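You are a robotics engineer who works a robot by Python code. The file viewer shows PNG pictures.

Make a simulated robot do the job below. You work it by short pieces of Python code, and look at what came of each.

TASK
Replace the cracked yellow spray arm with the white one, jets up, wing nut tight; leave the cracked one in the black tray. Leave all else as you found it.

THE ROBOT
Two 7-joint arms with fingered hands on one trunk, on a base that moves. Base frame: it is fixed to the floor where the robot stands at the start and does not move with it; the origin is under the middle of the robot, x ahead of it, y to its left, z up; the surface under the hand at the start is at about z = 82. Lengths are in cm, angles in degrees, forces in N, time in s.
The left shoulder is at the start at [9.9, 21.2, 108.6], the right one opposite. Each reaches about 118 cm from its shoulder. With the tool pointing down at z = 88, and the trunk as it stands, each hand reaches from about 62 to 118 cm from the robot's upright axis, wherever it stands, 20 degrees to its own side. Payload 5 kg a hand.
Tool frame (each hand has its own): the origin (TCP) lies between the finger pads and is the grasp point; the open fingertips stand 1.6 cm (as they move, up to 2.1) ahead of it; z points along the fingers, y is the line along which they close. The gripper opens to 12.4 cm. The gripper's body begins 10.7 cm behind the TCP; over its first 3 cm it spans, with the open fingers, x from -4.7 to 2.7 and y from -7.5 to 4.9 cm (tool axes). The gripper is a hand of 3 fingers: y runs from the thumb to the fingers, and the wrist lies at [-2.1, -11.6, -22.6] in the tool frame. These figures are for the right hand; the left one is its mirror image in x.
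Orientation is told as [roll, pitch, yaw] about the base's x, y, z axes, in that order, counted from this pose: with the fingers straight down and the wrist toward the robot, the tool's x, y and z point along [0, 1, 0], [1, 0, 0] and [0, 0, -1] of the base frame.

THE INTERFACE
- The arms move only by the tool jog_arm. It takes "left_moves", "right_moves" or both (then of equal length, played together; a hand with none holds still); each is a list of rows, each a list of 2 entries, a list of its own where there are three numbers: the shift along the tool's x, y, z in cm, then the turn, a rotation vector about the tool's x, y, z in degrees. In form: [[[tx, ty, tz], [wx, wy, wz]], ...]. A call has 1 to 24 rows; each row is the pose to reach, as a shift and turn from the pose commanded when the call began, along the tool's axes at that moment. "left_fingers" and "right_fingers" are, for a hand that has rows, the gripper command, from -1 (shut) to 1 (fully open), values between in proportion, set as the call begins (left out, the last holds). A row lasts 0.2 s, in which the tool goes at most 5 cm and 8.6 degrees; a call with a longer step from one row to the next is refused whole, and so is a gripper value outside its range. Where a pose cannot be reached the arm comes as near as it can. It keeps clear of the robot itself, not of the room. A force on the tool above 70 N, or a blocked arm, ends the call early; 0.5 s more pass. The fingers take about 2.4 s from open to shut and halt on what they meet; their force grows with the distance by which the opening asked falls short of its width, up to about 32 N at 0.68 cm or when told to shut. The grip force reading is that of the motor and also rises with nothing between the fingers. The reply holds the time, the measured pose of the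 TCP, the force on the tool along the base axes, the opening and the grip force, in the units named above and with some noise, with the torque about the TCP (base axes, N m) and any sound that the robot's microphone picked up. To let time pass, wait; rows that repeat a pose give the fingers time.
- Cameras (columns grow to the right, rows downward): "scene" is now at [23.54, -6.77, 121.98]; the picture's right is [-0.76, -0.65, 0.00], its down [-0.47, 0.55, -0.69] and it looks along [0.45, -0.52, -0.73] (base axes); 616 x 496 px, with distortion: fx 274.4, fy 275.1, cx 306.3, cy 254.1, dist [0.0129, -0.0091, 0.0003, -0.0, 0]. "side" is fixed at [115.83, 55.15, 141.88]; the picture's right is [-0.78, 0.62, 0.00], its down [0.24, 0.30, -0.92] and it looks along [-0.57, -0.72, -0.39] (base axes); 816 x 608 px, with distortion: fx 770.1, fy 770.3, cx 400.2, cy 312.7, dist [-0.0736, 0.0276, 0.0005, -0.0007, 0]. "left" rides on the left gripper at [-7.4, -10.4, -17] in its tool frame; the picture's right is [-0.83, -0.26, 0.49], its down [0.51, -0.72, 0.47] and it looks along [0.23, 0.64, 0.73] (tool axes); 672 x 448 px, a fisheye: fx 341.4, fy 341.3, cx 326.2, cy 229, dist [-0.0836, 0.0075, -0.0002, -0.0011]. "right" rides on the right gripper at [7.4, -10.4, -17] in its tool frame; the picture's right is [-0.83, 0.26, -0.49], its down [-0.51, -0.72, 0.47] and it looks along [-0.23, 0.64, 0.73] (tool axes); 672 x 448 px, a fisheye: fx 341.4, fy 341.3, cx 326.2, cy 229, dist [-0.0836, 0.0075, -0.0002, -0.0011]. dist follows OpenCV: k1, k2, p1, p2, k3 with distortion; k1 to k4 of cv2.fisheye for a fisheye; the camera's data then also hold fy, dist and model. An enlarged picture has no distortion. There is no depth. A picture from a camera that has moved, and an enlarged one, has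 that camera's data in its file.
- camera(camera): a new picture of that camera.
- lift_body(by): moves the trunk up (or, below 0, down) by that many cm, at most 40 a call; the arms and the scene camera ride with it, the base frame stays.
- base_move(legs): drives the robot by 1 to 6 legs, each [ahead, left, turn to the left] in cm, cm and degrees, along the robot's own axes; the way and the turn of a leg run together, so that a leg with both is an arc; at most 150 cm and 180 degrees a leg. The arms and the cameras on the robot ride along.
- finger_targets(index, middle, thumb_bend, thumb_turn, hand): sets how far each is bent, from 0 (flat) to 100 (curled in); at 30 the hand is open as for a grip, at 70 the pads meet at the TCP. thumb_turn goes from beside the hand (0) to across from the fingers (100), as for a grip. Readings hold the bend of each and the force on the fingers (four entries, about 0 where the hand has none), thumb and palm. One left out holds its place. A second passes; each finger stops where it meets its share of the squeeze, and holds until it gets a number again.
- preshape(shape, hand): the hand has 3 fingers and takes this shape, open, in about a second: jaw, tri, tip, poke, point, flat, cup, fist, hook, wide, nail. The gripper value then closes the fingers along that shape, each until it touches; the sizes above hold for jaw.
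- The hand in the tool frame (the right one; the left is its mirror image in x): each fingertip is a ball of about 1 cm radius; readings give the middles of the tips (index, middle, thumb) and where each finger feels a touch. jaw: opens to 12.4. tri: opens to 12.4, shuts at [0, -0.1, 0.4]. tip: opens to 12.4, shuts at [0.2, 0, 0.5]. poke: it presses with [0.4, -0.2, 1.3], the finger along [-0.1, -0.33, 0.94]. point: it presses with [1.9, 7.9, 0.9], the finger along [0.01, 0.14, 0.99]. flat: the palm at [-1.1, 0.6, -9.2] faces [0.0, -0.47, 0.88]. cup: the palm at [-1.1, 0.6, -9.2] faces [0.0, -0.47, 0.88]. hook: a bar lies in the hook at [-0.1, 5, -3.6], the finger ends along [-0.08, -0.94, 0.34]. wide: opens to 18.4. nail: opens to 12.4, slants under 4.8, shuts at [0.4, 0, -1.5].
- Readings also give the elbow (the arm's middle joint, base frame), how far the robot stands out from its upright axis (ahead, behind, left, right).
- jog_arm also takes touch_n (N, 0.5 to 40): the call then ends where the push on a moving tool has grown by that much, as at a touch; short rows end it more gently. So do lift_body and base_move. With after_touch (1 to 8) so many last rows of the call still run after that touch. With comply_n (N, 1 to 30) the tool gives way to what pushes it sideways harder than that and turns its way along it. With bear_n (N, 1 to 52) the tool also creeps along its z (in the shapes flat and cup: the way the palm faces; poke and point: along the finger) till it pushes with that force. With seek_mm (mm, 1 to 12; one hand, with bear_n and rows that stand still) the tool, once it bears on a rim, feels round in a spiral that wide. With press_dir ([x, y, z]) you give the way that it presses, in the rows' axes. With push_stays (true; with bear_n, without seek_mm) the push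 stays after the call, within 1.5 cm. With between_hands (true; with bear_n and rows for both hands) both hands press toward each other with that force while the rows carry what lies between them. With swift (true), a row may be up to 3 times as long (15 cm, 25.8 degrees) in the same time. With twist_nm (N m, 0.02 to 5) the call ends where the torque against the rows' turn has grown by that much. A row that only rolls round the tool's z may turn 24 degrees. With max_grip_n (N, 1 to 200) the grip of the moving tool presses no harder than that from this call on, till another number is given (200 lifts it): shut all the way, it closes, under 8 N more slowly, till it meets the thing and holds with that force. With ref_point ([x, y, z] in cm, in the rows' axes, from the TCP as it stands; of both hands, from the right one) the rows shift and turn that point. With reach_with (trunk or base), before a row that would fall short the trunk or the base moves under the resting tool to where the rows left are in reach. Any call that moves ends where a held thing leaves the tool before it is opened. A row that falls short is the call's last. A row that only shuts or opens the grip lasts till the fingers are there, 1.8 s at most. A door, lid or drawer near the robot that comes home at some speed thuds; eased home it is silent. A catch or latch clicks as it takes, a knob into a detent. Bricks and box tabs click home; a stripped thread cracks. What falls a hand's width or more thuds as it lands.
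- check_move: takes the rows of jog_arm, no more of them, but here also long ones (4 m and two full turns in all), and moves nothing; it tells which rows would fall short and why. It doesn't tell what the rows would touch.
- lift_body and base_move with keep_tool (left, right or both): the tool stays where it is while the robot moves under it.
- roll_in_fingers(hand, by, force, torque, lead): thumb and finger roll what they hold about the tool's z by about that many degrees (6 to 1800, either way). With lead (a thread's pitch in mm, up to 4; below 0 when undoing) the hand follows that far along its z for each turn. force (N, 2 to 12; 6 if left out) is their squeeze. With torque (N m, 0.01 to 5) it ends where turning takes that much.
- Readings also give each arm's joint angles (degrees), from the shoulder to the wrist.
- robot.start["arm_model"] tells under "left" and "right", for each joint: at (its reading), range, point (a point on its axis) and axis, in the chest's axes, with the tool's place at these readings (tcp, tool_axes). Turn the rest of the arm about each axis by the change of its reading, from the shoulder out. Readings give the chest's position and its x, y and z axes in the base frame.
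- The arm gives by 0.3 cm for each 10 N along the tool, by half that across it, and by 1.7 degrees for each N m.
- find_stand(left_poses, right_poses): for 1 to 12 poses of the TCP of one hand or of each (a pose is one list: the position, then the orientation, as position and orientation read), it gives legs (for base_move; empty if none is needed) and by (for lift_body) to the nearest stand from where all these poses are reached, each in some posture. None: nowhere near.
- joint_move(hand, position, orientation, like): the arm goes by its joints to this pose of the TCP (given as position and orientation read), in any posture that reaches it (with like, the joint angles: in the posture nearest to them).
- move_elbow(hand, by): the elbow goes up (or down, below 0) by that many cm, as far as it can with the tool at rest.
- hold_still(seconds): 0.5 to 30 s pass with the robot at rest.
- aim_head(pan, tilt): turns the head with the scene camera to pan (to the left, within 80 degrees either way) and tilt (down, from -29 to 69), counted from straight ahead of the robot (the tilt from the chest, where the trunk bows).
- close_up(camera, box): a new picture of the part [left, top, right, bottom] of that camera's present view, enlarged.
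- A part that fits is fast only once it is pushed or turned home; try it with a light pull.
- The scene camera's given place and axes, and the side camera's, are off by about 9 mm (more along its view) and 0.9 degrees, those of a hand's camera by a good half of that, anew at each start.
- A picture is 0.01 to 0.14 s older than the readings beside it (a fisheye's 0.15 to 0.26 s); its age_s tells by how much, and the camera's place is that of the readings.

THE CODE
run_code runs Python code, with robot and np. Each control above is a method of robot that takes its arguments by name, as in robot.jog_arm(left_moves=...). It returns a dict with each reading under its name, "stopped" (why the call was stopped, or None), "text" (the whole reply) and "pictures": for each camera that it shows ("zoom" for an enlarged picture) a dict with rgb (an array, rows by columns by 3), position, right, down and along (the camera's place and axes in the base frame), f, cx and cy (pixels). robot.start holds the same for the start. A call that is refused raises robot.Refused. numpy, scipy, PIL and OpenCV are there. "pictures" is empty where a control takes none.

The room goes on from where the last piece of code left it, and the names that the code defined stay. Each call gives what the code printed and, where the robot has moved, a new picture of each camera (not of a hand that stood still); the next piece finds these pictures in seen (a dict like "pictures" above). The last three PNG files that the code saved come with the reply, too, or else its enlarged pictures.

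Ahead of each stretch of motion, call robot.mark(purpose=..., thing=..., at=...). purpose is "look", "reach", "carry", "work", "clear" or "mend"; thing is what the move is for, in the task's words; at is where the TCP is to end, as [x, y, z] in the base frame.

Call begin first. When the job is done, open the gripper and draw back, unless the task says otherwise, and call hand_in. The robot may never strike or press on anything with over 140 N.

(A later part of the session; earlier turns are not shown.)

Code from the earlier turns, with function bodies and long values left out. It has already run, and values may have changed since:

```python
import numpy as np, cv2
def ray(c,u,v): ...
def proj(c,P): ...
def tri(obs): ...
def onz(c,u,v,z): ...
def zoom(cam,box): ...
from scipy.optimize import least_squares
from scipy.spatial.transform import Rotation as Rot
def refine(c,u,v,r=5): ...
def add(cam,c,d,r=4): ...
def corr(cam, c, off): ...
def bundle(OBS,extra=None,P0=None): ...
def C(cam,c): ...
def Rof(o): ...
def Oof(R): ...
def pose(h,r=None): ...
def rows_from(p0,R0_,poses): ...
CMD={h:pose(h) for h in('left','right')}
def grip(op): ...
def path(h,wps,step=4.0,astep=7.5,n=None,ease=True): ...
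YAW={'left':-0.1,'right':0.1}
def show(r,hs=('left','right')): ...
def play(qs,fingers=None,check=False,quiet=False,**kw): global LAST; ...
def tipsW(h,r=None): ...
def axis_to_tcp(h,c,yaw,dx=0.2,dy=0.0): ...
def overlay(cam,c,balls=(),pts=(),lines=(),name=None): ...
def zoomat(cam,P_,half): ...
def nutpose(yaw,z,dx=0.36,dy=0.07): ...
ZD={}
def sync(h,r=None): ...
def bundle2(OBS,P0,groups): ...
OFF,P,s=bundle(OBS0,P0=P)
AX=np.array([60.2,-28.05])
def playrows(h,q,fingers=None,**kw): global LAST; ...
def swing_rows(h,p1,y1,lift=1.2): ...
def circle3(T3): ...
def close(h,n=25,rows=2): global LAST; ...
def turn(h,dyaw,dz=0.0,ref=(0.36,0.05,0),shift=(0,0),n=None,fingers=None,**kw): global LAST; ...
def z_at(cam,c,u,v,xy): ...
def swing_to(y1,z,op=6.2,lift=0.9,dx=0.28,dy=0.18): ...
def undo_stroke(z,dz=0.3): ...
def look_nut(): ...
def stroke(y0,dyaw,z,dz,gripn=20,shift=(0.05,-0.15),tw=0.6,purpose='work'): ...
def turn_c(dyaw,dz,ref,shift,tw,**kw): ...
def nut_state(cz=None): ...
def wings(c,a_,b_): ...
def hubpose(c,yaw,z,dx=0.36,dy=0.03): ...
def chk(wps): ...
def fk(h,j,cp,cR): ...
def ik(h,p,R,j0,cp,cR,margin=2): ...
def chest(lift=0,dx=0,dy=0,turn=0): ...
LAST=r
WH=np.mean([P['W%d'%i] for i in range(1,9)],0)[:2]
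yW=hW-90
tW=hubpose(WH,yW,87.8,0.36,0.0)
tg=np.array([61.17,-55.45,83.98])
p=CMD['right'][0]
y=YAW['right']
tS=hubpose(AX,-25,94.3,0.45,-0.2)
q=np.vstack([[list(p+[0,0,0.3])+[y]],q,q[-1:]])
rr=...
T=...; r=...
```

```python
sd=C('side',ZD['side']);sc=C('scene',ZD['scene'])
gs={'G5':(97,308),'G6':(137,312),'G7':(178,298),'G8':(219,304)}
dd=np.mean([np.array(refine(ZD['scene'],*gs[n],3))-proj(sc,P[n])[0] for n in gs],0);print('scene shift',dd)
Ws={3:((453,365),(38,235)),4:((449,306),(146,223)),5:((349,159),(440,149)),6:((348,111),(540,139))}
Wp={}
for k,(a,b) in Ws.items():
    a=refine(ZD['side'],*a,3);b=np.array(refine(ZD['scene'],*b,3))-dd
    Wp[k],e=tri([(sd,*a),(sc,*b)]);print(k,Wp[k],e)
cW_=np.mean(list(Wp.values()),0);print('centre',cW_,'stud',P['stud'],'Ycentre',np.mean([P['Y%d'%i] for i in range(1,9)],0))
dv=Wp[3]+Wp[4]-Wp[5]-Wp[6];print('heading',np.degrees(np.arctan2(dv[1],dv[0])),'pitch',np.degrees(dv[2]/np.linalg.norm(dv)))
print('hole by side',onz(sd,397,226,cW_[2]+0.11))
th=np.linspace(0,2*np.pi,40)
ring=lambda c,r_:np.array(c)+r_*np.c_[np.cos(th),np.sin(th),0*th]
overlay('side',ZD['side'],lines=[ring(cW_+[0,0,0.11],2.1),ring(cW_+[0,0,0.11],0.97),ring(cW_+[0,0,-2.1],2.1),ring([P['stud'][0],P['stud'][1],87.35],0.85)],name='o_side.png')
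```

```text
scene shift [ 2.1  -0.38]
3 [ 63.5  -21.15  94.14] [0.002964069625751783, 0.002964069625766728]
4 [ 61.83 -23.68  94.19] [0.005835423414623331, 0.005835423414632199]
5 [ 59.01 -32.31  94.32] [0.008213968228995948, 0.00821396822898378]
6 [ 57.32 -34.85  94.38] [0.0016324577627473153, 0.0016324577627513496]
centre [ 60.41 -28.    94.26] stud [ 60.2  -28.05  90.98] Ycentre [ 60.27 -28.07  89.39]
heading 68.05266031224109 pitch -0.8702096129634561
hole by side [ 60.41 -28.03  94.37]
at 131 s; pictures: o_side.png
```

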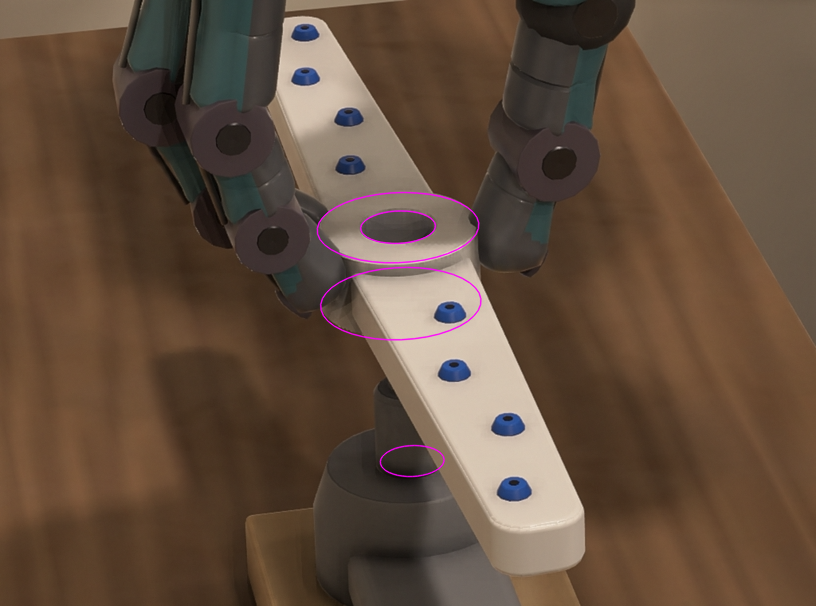

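```python
p=CMD['right'][0]+np.array([-0.16,-0.06,0]);y=YAW['right']
robot.mark(purpose='carry',thing='white spray arm',at=[float(p[0]),float(p[1]),89.3])
zs=[93.9,93.4,92.9,92.4,92.0,91.7,91.4,91.1,90.7,90.3,89.9,89.6,89.35,89.15,88.95,88.8]
r=playrows('right',np.array([[p[0],p[1],z,y] for z in zs]),touch_n=7)
for cam,half in [('side',55),('scene',40),('right',100)]:
    ZD[cam]=zoomat(cam,[AX[0],AX[1],90],half)
```

```text
t 135.0 stopped stopped in row 16 (right hand): the force on the tool changed by as much as was asked; the commanded pose now lies on the row's line, as far along as the tool got
right [60.28, -27.87, 89.28] [0.2, -0.1, -24.9] F [0.5, -0.4, 0.9] T [-0.02, -0.06, -0.06] open 3.25 gf 20.5 ff [14.9, 5.5, 0.0, 0.0, 17.9, 0.1]
   tips [[0.89, 2.27, 0.52], [-1.59, 2.36, 0.43], [0.09, -3.04, 0.25]] j [-9.5, 100.7, 46.8, 142.2, 58.3, -87.1, 95.3] elbow [28.71, -64.29, 115.58]
  | right joints allow a turn about the tool's z of: [80.0, -260.0]
  | stopped in row 16 (right hand): the force on the tool changed by as much as was asked; the commanded pose now lies on the row's line, as far along as the tool got
at 135 s; pictures: scene, right, side, 186_zoom.png, 188_zoom.png, 190_zoom.png
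```

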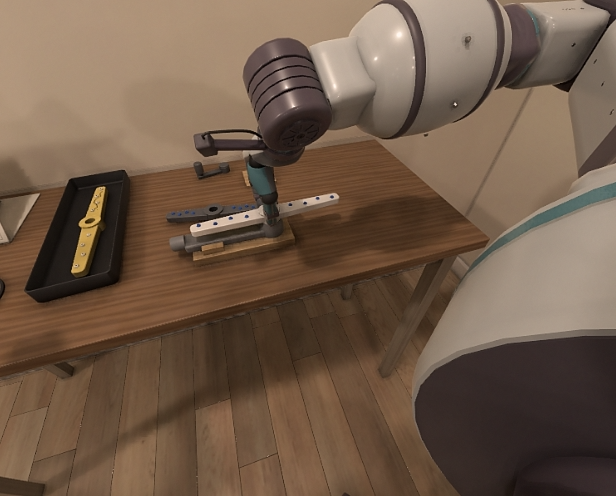

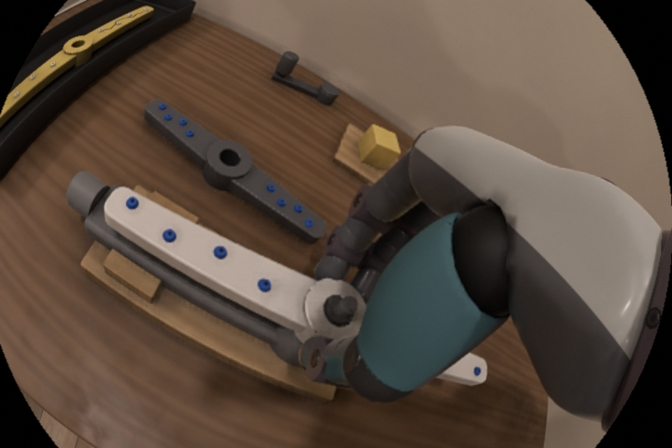

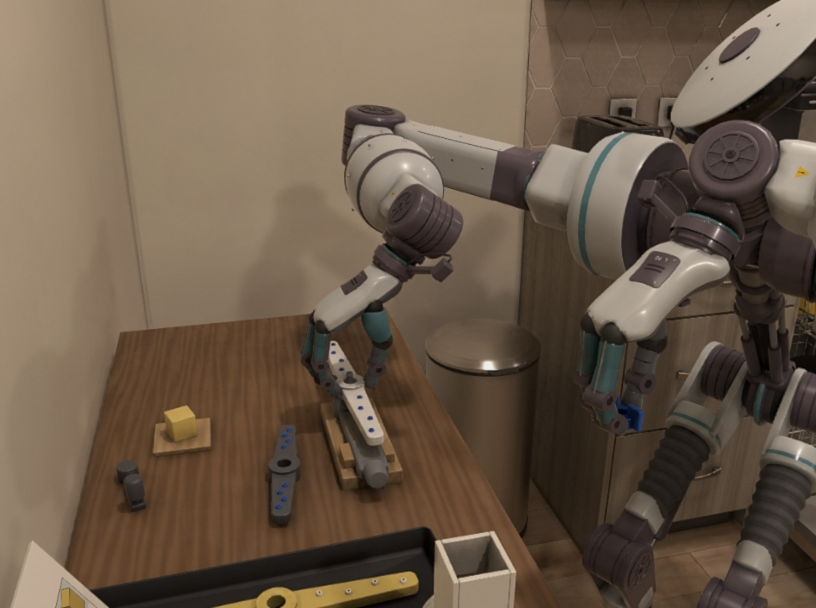

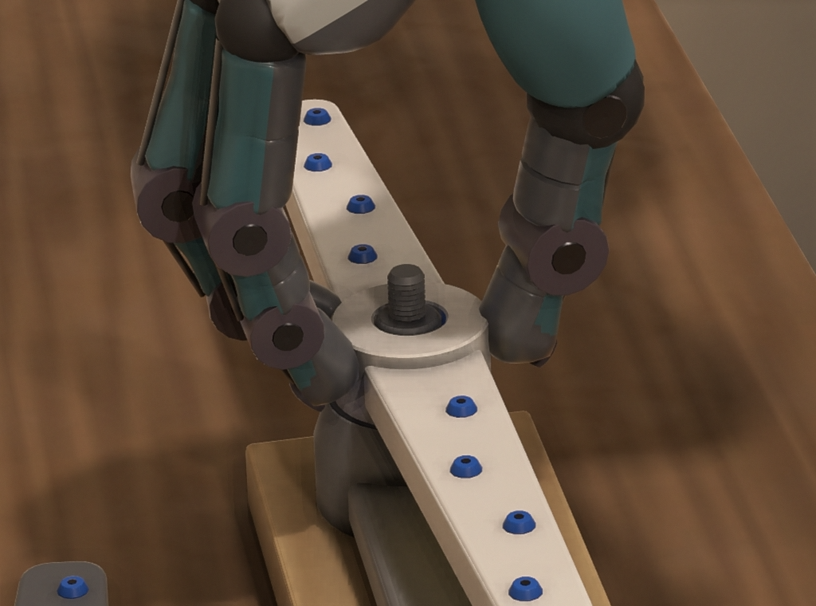

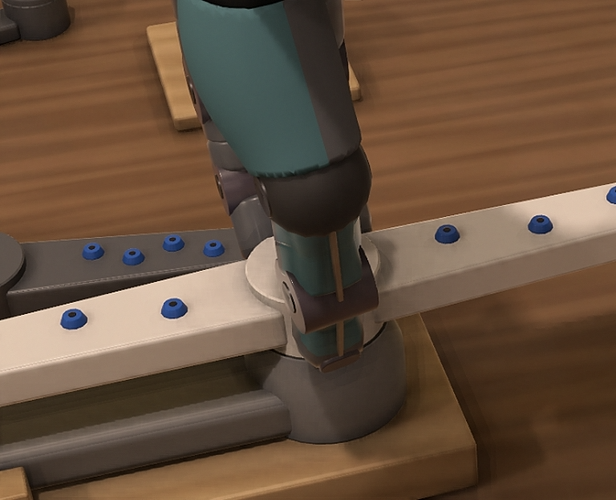

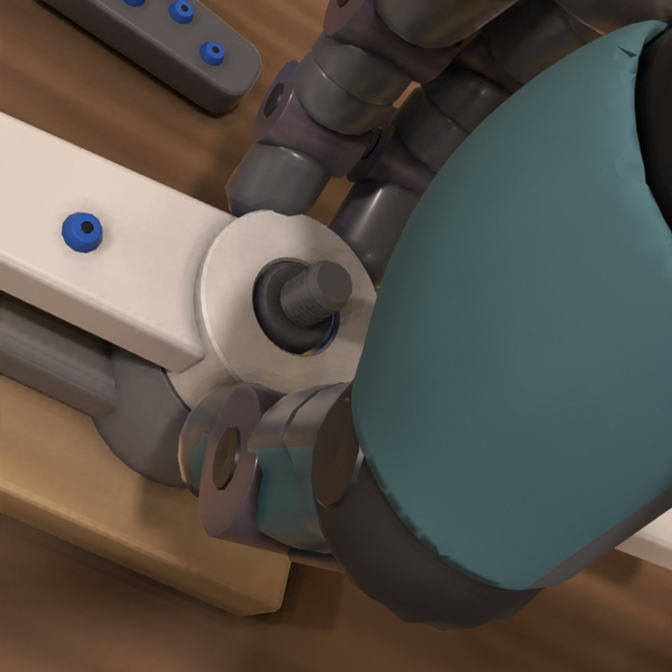

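```python
sync('left')
pR=CMD['right'][0];yR=YAW['right']
qR=path('right',[(pR+[0,0,5],yR),([57,-38,101],-22),([50,-58,106],-15)],n=13)
qR=np.vstack([[list(pR)+[yR]]*2,[list(pR+[0,0,0.4])+[yR]],qR])
print(circle3(LAST['left_fingertips']))
tN=nutpose(40,93.5,0.42,0.0)
qL=path('left',[([59,-8,101],20),([60.4,-24,96.8],37),(tN,40)],n=15)
qL=np.vstack([qL,qL[-1:]])
n=24
qR=np.vstack([qR,np.tile(qR[-1],(n-len(qR),1))]);qL=np.vstack([np.tile(list(CMD['left'][0])+[YAW['left']],(n-len(qL),1)),qL])
for q_ in (qL,qR): print(np.linalg.norm(np.diff(q_[:,:3],axis=0),axis=1).max(),np.abs(np.diff(q_[:,3])).max())
print(np.round(np.linalg.norm(qL[:,:3]-qR[:,:3],axis=1)))
print(np.round(qR[:8],1))
play({'left':qL,'right':qR},check=True)
```

```text
(array([0.6 , 0.04]), np.float64(2.1816278652013996))
3.728703999658727 4.0286677007670555
4.192619178500312 1.095598940677995
[45. 45. 45. 45. 44. 44. 46. 50. 51. 52. 53. 53. 53. 52. 51. 50. 46. 43.
 40. 38. 36. 35. 34. 34.]
[[ 60.3 -27.9  89.3 -24.9]
 [ 60.3 -27.9  89.3 -24.9]
 [ 60.3 -27.9  89.7 -24.9]
 [ 60.3 -27.9  91.6 -24.9]
 [ 60.3 -27.9  93.9 -24.9]
 [ 60.1 -28.5  96.  -24.7]
 [ 59.3 -31.   97.9 -24. ]
 [ 58.1 -34.6  99.7 -23. ]]
every row is in reach
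left fingertips at the last pose, as now bent (base frame): [[62.2, -28.2, 93.0], [60.8, -26.1, 93.0], [58.9, -29.9, 93.2]]
right fingertips at the last pose, as now bent (base frame): [[52.5, -57.7, 105.5], [51.8, -60.1, 105.6], [47.2, -57.1, 105.7]]
at 135 s; pictures: scene, side
```

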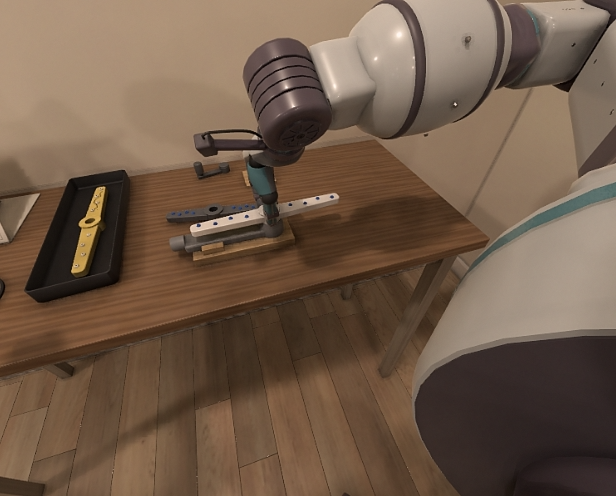

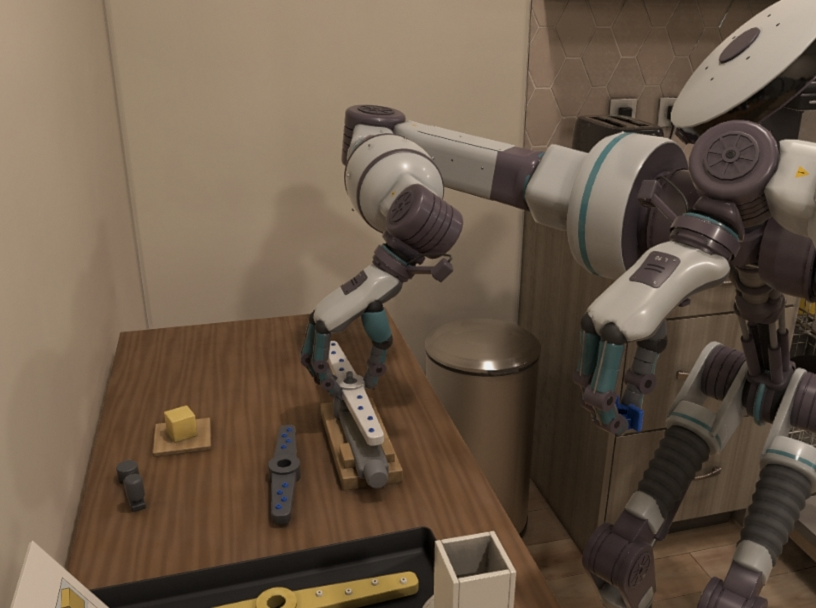

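```python
robot.mark(purpose='carry',thing='wing nut',at=list(map(float,tN)))
r=play({'left':qL,'right':qR},{'right':1.0})
sync('left');sync('right')
T=tipsW('left');print(tN,circle3(r['left_fingertips']))
for cam,half in [('side',40),('scene',30),('right',45)]:
    ZD[cam]=zoomat(cam,[AX[0],AX[1],92],half)
    overlay(cam,ZD[cam],pts=[P['stud']],name=f'o_{cam}.png')
```

```text
t 142.3 stopped None
left [60.55, -28.48, 93.5] [0.0, 0.0, 39.7] F [0.5, 0.9, -0.2] T [0.01, -0.02, 0.01] open 1.97 gf 20.2 ff [10.6, 8.8, 0.1, 0.0, 17.3, 0.1]
   tips [[-0.89, 1.46, 0.4], [1.63, 1.73, 0.54], [-0.04, -2.14, 0.34]] j [143.6, -18.8, -95.2, 87.0, 81.2, -106.7, 133.6] elbow [51.0, 9.58, 122.58]
right [49.97, -57.81, 106.24] [0.1, 0.3, -15.3] F [0.2, -0.4, -0.1] T [-0.01, 0.0, 0.0] open 11.73 gf 0.0 ff [0.0, 0.0, 0.1, 0.1, 0.0, 0.0]
   tips [[0.9, 7.03, 0.47], [-1.6, 7.21, 0.44], [-0.07, -7.19, 0.18]] j [2.0, 65.7, 81.7, 124.5, 75.2, -106.6, 26.2] elbow [10.14, -65.42, 95.52]
  | left joints allow a turn about the tool's z of: [230.0, -20.0]
  | right joints allow a turn about the tool's z of: [60.0, -110.0]
[ 60.47 -28.37  93.5 ] (array([ 0.55, -0.1 ]), np.float64(2.12408176109009))
at 143 s; pictures: scene, right, left, side, o_side.png, o_scene.png, o_right.png
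```

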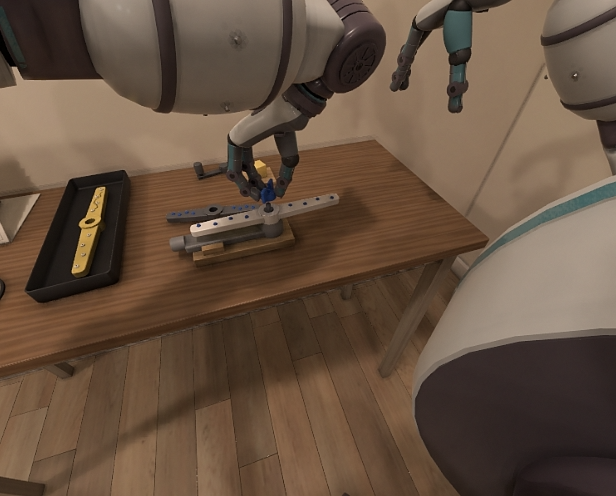

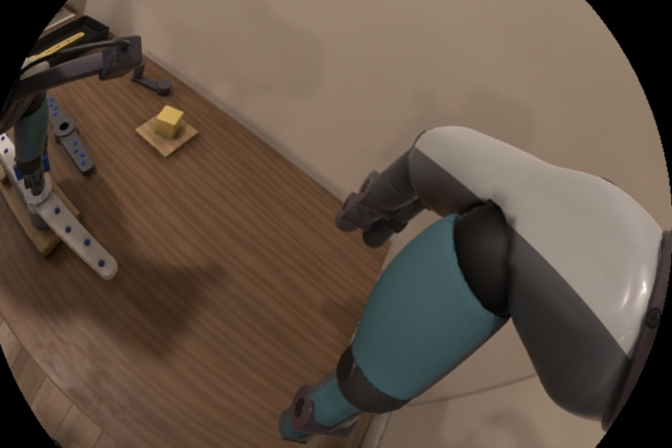

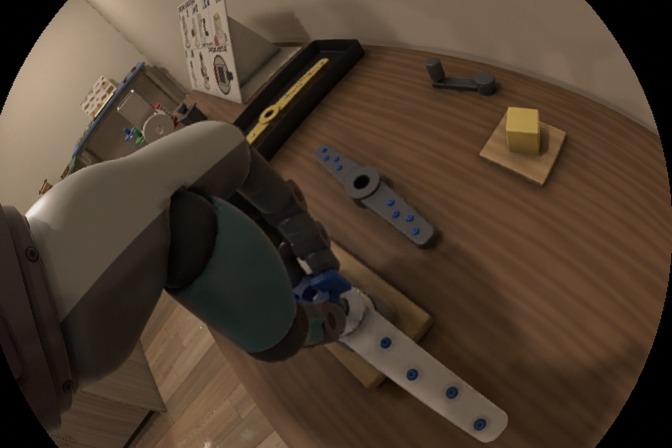

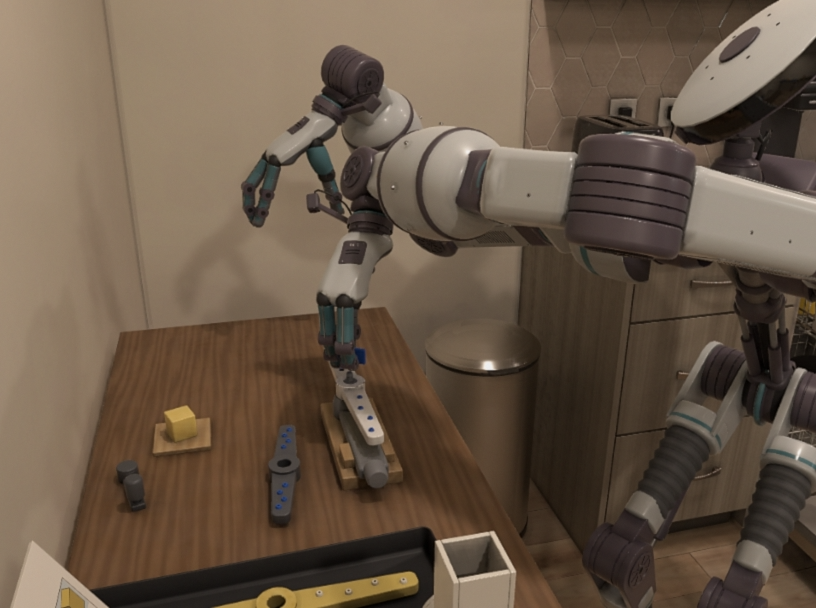

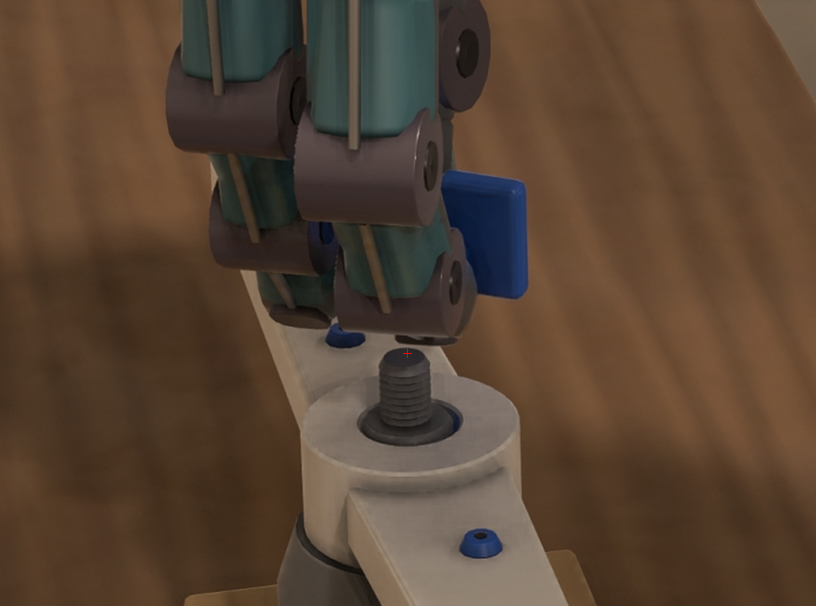

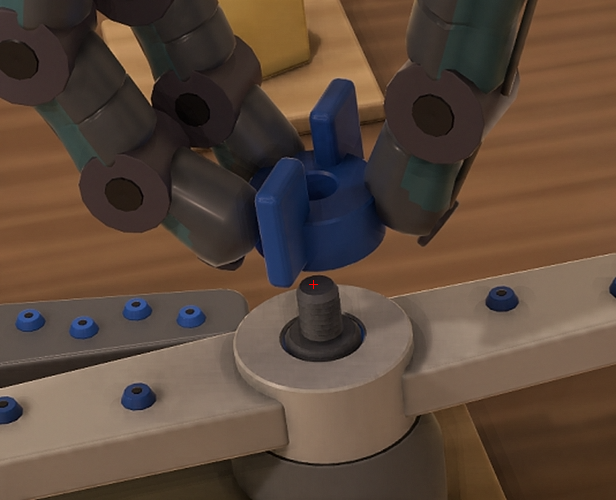

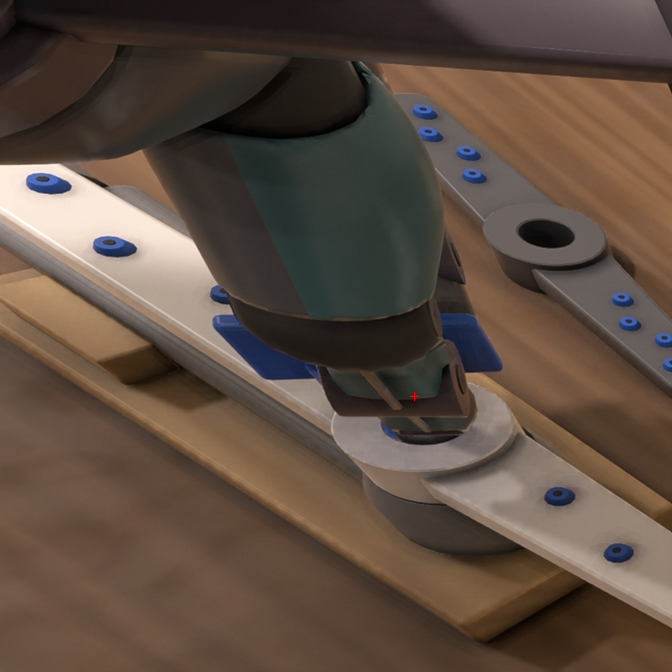

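```python
sd=C('side',ZD['side']);sc=C('scene',ZD['scene'])
dsc=np.array([318,286])-proj(sc,P['stud'])[0];dsd=np.array([405,354])-proj(sd,P['stud'])[0]
M={'At':[2.35,0,1.2],'Bt':[-2.35,0,1.2],'Ab':[2.35,0,-1.06],'h':[0,0,0],'Ai':[0.98,0,1.2],'Bi':[-0.98,0,1.2]}
ob=[(sc,dsc,'At',(266,199)),(sc,dsc,'Bt',(341,82)),(sc,dsc,'Ab',(279,284)),(sc,dsc,'h',(318,184)),(sc,dsc,'Ai',(291,161)),(sc,dsc,'Bi',(322,114)),(sd,dsd,'At',(517,184)),(sd,dsd,'Ab',(518,294))]
def nutR(x): return Rot.from_euler('xyz',x[3:],degrees=True).as_matrix()
def f(x): return np.concatenate([proj(c,x[:3]+nutR(x)@np.array(M[k]))[0]+d-np.array(uv) for c,d,k,uv in ob])
s=least_squares(f,[60.2,-28.05,93.4,0,0,125]);print(s.x,np.round(s.fun,1))
Rn=nutR(s.x);print('axis',Rn[:,2],'bottom',s.x[:3]-1.35*Rn[:,2])
def nutlines(x):
    R_=nutR(x);L=[ring([0,0,0],1.5),ring([0,0,0],0.55),ring([0,0,-1.35],1.5)]
    for sg in(1,-1): L.append(np.array([[sg*.95,0,1.2],[sg*2.4,0,1.2],[sg*2.4,0,-1.06],[sg*1.5,0,-1.06]]))
    return [x[:3]+l@R_.T for l in L]
for cam,d in (('scene',dsc),('side',dsd)):
    c2=dict(ZD[cam]);c2['cx']+=d[0];c2['cy']+=d[1]
    overlay(cam,c2,lines=nutlines(s.x),pts=[P['stud']],name=f'o_{cam}.png')
p,R=pose('left');print('in tool',R.T@(s.x[:3]-0.7*Rn[:,2]-p))
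```

```text
[ 60.07 -28.17  93.71   0.25   1.29 122.11] [ 0.8 -0.7  2.7 -0.7  1.5  1.3 -5.1  0.5 -0.8  1.7  0.2 -0.1 -0.4  0.7
 -0.7 -2.3]
axis [-0.01  0.02  1.  ] bottom [ 60.08 -28.2   92.36]
in tool [ 0.53 -0.18  0.49]
at 143 s; pictures: o_scene.png, o_side.png
```

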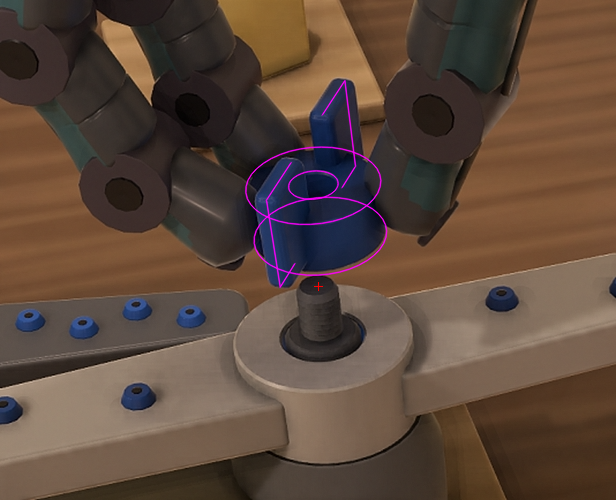

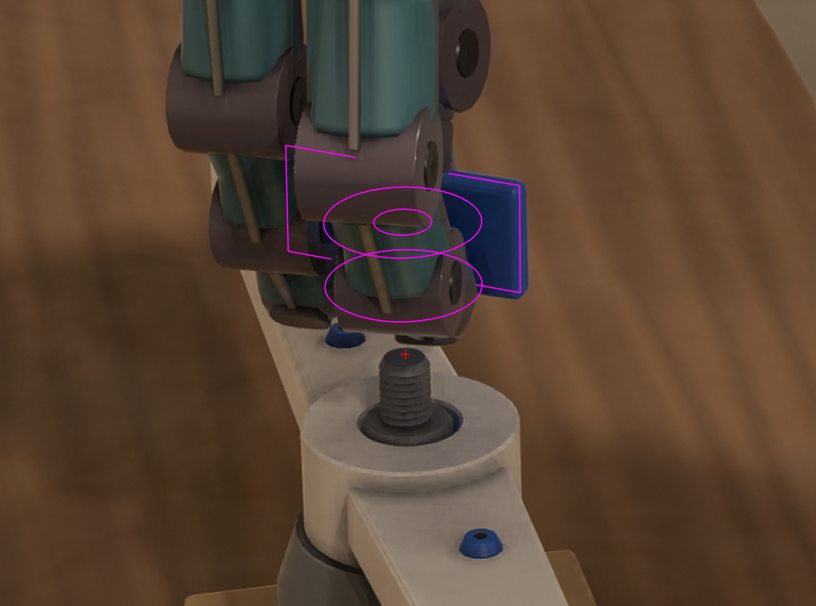

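```python
p=CMD['left'][0]+np.array([0.08,0.12,0]);y=YAW['left']
robot.mark(purpose='carry',thing='wing nut',at=[float(p[0]),float(p[1]),91.9])
zs=[93.2,92.9,92.6,92.4,92.25,92.1,91.95,91.8,91.65,91.5,91.4]
r=playrows('left',np.array([[p[0],p[1],z,y] for z in zs]),touch_n=4)
look_nut()
```

```text
t 145.6 stopped stopped in row 9 (left hand): the force on the tool changed by as much as was asked; the commanded pose now lies on the row's line, as far along as the tool got
left [60.59, -28.41, 92.1] [0.0, -0.1, 39.7] F [1.8, -0.1, 1.0] T [-0.03, 0.0, -0.03] open 1.98 gf 19.9 ff [11.7, 9.5, 0.1, 0.0, 17.5, 0.0]
   tips [[-0.79, 1.59, 0.38], [1.52, 1.78, 0.39], [-0.04, -2.14, 0.34]] j [142.4, -18.7, -96.0, 87.6, 80.4, -106.3, 134.2] elbow [51.48, 9.91, 121.51]
  | left joints allow a turn about the tool's z of: [230.0, -20.0]
  | stopped in row 9 (left hand): the force on the tool changed by as much as was asked; the commanded pose now lies on the row's line, as far along as the tool got
at 146 s; pictures: scene, left, side, o_scene.png, o_side.png
```

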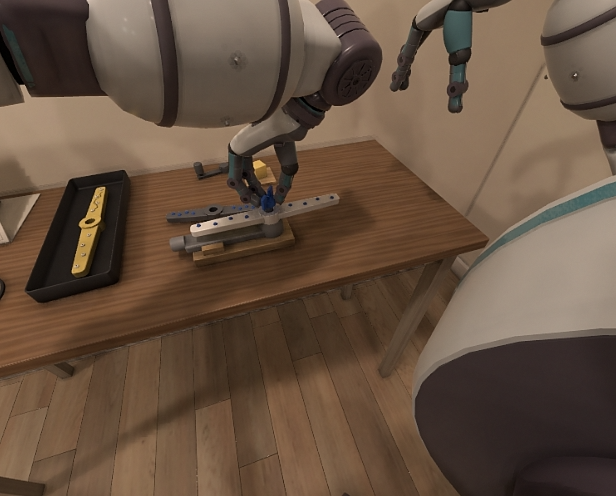

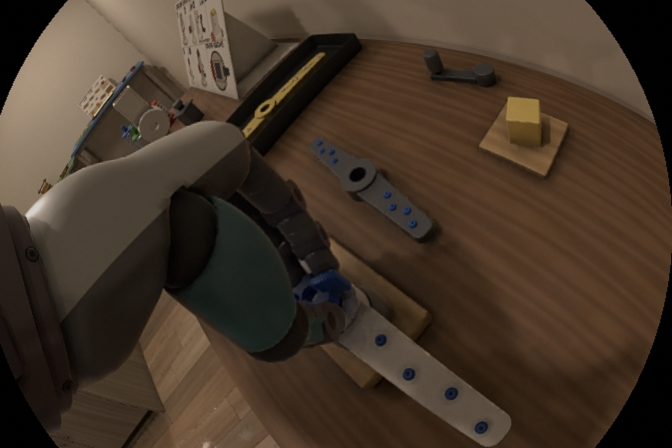

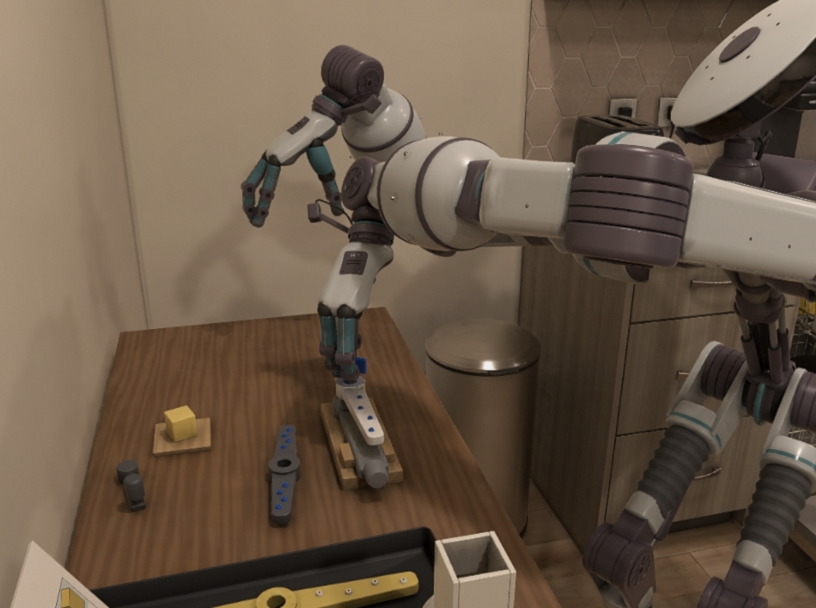

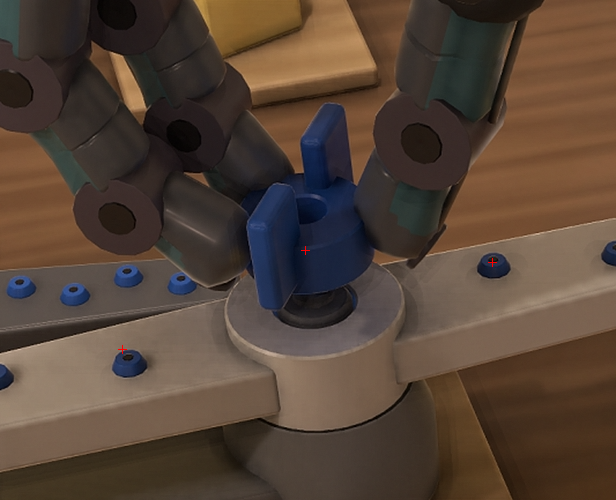

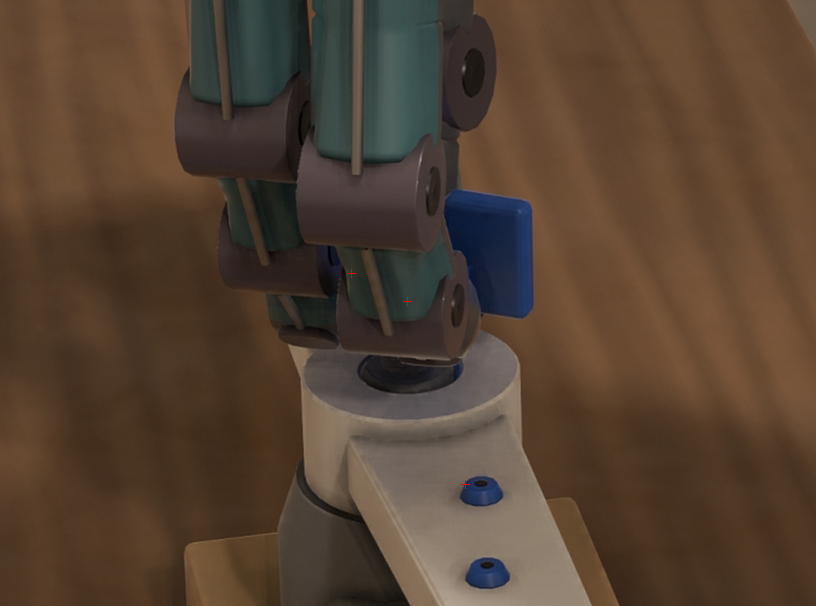

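```python
sd=C('side',ZD['side']);sc=C('scene',ZD['scene'])
gs={'G5':(21,284),'G6':(74,291),'G7':(127,273),'G8':(182,280)}
dsc=np.mean([np.array(refine(ZD['scene'],*gs[n],3))-proj(sc,P[n])[0] for n in gs],0)+[1,0.5];print(dsc)
dsd=np.array([-2,1.])
ob=[(sc,dsc,'At',(257,224)),(sc,dsc,'Bt',(333,106)),(sc,dsc,'Ab',(270,307)),(sc,dsc,'h',(307,208)),(sc,dsc,'Ai',(282,187)),(sc,dsc,'Bi',(313,138)),(sd,dsd,'At',(522,205)),(sd,dsd,'Ab',(523,314))]
s=least_squares(f,[60.2,-28.05,92.3,0,0,125]);print(s.x,np.round(s.fun,1))
Rn=nutR(s.x);print('axis',Rn[:,2],'bottom',s.x[:3]-1.3*Rn[:,2])
for dirn,uv in ((131,(521,199)),(122,(522,205))):
    print(z_at('side',ZD['side'],*uv,P['stud'][:2]+2.35*np.array([np.cos(np.radians(dirn)),np.sin(np.radians(dirn))])))
for cam,d in (('scene',dsc),):
    c2=dict(ZD[cam]);c2['cx']+=d[0];c2['cy']+=d[1]
    overlay(cam,c2,lines=nutlines(s.x),pts=[P['stud']],name=f'o_{cam}.png')
z=zoom('left',[270,230,390,350])
```

```text
[4.24 0.59]
[ 60.1  -27.99  92.24   0.04   1.1  121.77] [ 1.  -0.5  1.7 -0.3  1.   0.2 -3.4 -0.4 -0.7  0.7  0.3  0.6  0.   1.3
 -0.1 -1.5]
axis [-0.01  0.02  1.  ] bottom [ 60.12 -28.01  90.94]
[ 58.69 -26.3   93.35]
[ 58.88 -26.01  93.4 ]
at 148 s; pictures: o_scene.png
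```

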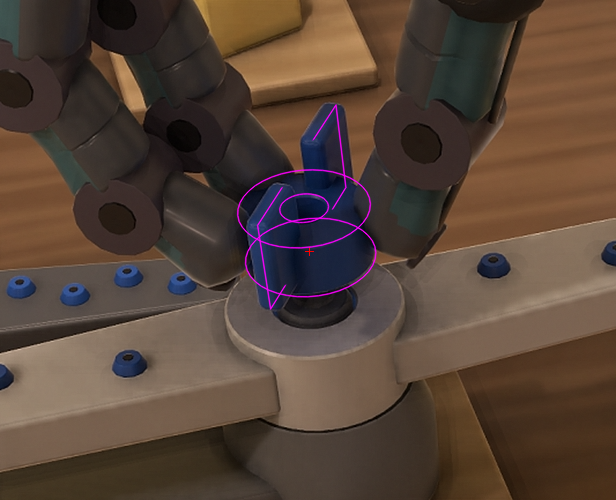

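```python
robot.mark(purpose='work',thing='wing nut',at=[59.9,-27.7,91.7])
r=turn('left',-180,0.0,ref=(0.53,-0.08,0),shift=(0.07,0.1),bear_n=5,twist_nm=0.3)
look_nut()
```

```text
t 153.4 stopped None
left [59.72, -27.47, 91.65] [0.2, -0.3, -139.8] F [2.6, 0.9, 4.9] T [-0.02, -0.02, 0.02] open 1.98 gf 19.9 ff [9.2, 9.2, 0.0, 0.0, 19.1, 0.1]
   tips [[-0.79, 1.59, 0.38], [1.61, 1.84, 0.41], [-0.05, -2.14, 0.26]] j [120.3, -7.8, -77.1, 75.4, 114.7, -85.6, -63.9] elbow [54.48, 18.92, 105.65]
  | left joints allow a turn about the tool's z of: [60.0, -210.0]
   axis [ 60.12 -27.82  91.65] touch [[-0.52, 0.92, 0.36], [1.33, 1.24, 0.39], [0.19, -1.4, 0.32]]
at 154 s; pictures: scene, left, side, o_scene.png, o_side.png
```

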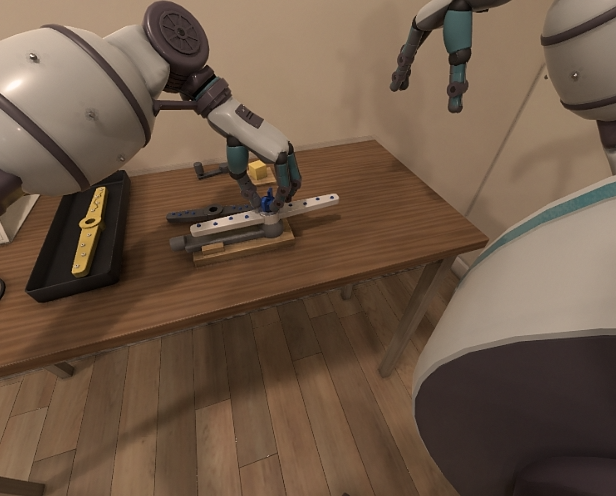

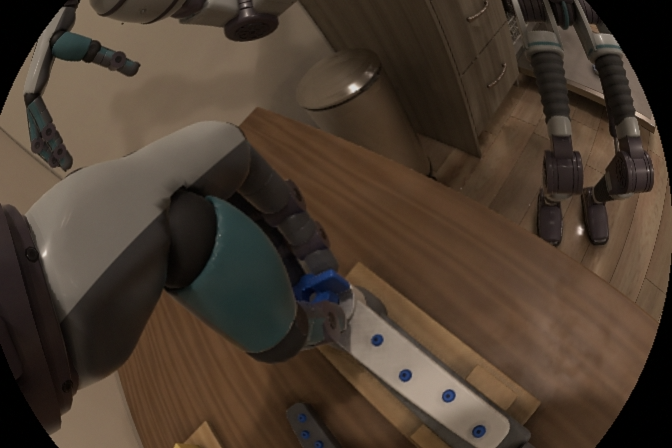

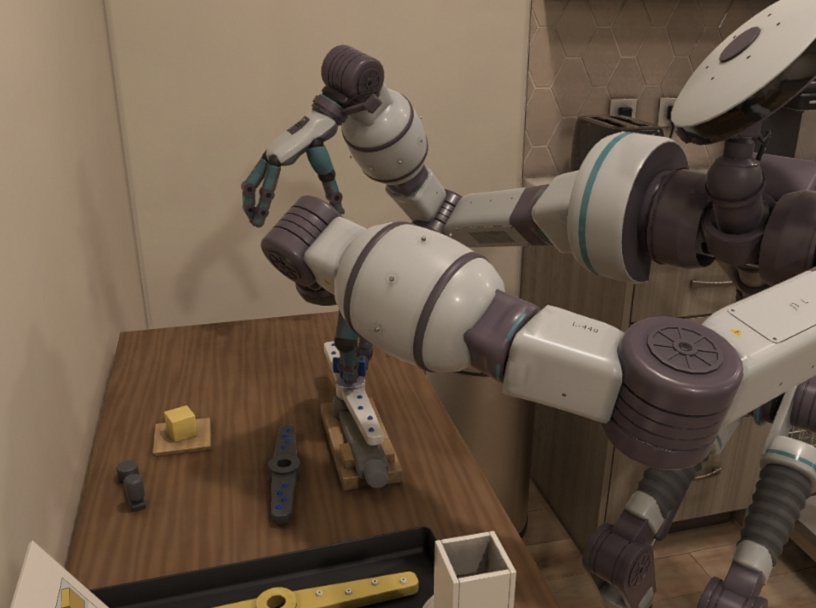

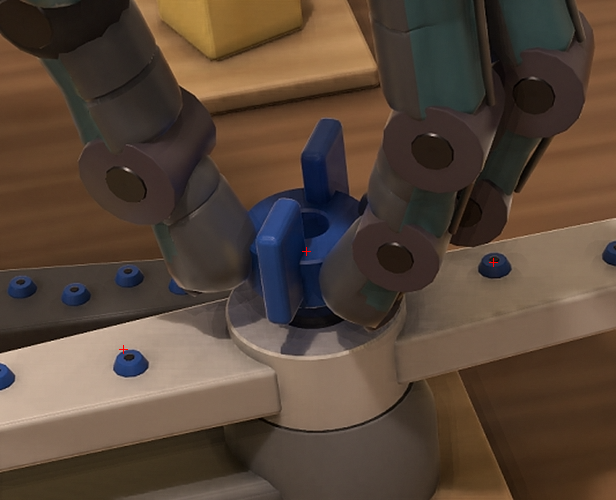

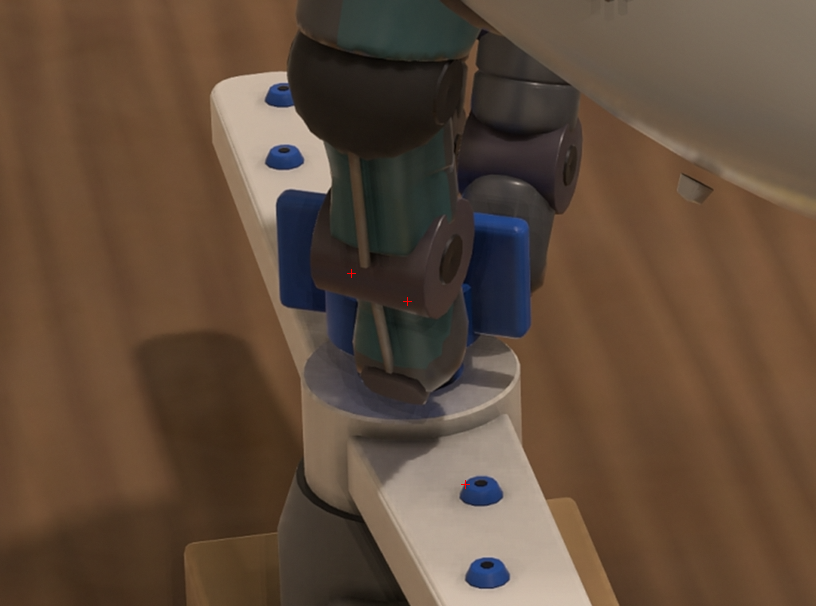

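```python
def wings2(a_,b_):
    c=dict(ZD['scene']);sc=C('scene',c)
    d=np.mean([np.array(refine(c,*proj(sc,P[n])[0]+[3,0],4))-proj(sc,P[n])[0] for n in ('G5','G6','G7')],0)+[1,0.5]
    return wings(sc,np.array(a_)-d,np.array(b_)-d)
wings2((330,122),(267,239))
CMD['left']=(np.array([59.7,-27.55,91.5]),CMD['left'][1])
def tstroke(y0,dyaw,z,dz,gripn=20,tw=0.3):
    return stroke(y0,dyaw,z,dz,gripn=gripn,shift=(0.07,0.06),tw=tw)
r=tstroke(35,-180,91.55,-0.2)
look_nut()
```

```text
err 0.03 z 92.96 rise 0.76 dir 125.8 len 4.74
t 160.1 stopped None
left [60.43, -28.39, 91.36] [0.1, 0.1, 34.4] F [-0.6, -0.2, -0.5] T [-0.04, -0.01, -0.01] open 6.11 gf 0.1 ff [0.1, 0.0, 0.0, 0.1, 0.1, 0.1]
   tips [[-0.95, 4.06, 0.49], [1.52, 4.03, 0.5], [0.04, -4.21, 0.28]] j [137.1, -17.4, -93.0, 89.7, 73.4, -108.5, 129.6] elbow [52.37, 10.96, 118.15]
  | left joints allow a turn about the tool's z of: [230.0, -30.0]
t 162.5 stopped None
left [60.47, -28.37, 91.34] [0.1, 0.0, 34.4] F [2.9, 0.6, 1.5] T [-0.01, -0.02, 0.02] open 2.08 gf 20.0 ff [13.5, 5.7, 0.1, 0.0, 15.2, 0.0]
   tips [[-0.84, 1.71, 0.49], [1.61, 1.88, 0.43], [0.04, -2.08, 0.25]] j [137.1, -17.4, -93.1, 89.7, 73.3, -108.5, 129.6] elbow [52.37, 10.96, 118.15]
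  | left joints allow a turn about the tool's z of: [230.0, -30.0]
   touch [[-0.61, 1.09, 0.55], [1.34, 1.22, 0.49], [0.3, -1.37, 0.3]]
   centre in tool [0.51 0.03] 2.1571007100763047 base [ 60.2  -27.94  91.34]
t 167.7 stopped None
left [60.01, -27.46, 91.23] [0.1, -0.3, -145.4] F [-4.2, 1.5, -0.2] T [-0.01, 0.01, 0.04] open 1.91 gf 19.8 ff [13.6, 7.6, 0.0, 0.0, 16.9, 0.0]
   tips [[-0.79, 1.63, 0.49], [1.61, 1.88, 0.43], [0.04, -2.08, 0.25]] j [126.1, -8.3, -84.7, 72.8, 124.2, -83.4, -72.8] elbow [54.25, 18.35, 109.96]
  | left joints allow a turn about the tool's z of: [60.0, -210.0]
   axis [ 60.23 -27.85  91.23] touch [[-0.6, 0.95, 0.46], [1.36, 1.09, 0.46], [0.31, -1.45, 0.27]]
   cmd [ 60.1  -27.53  91.14]
at 168 s; pictures: scene, left, side, o_scene.png, o_side.png
```

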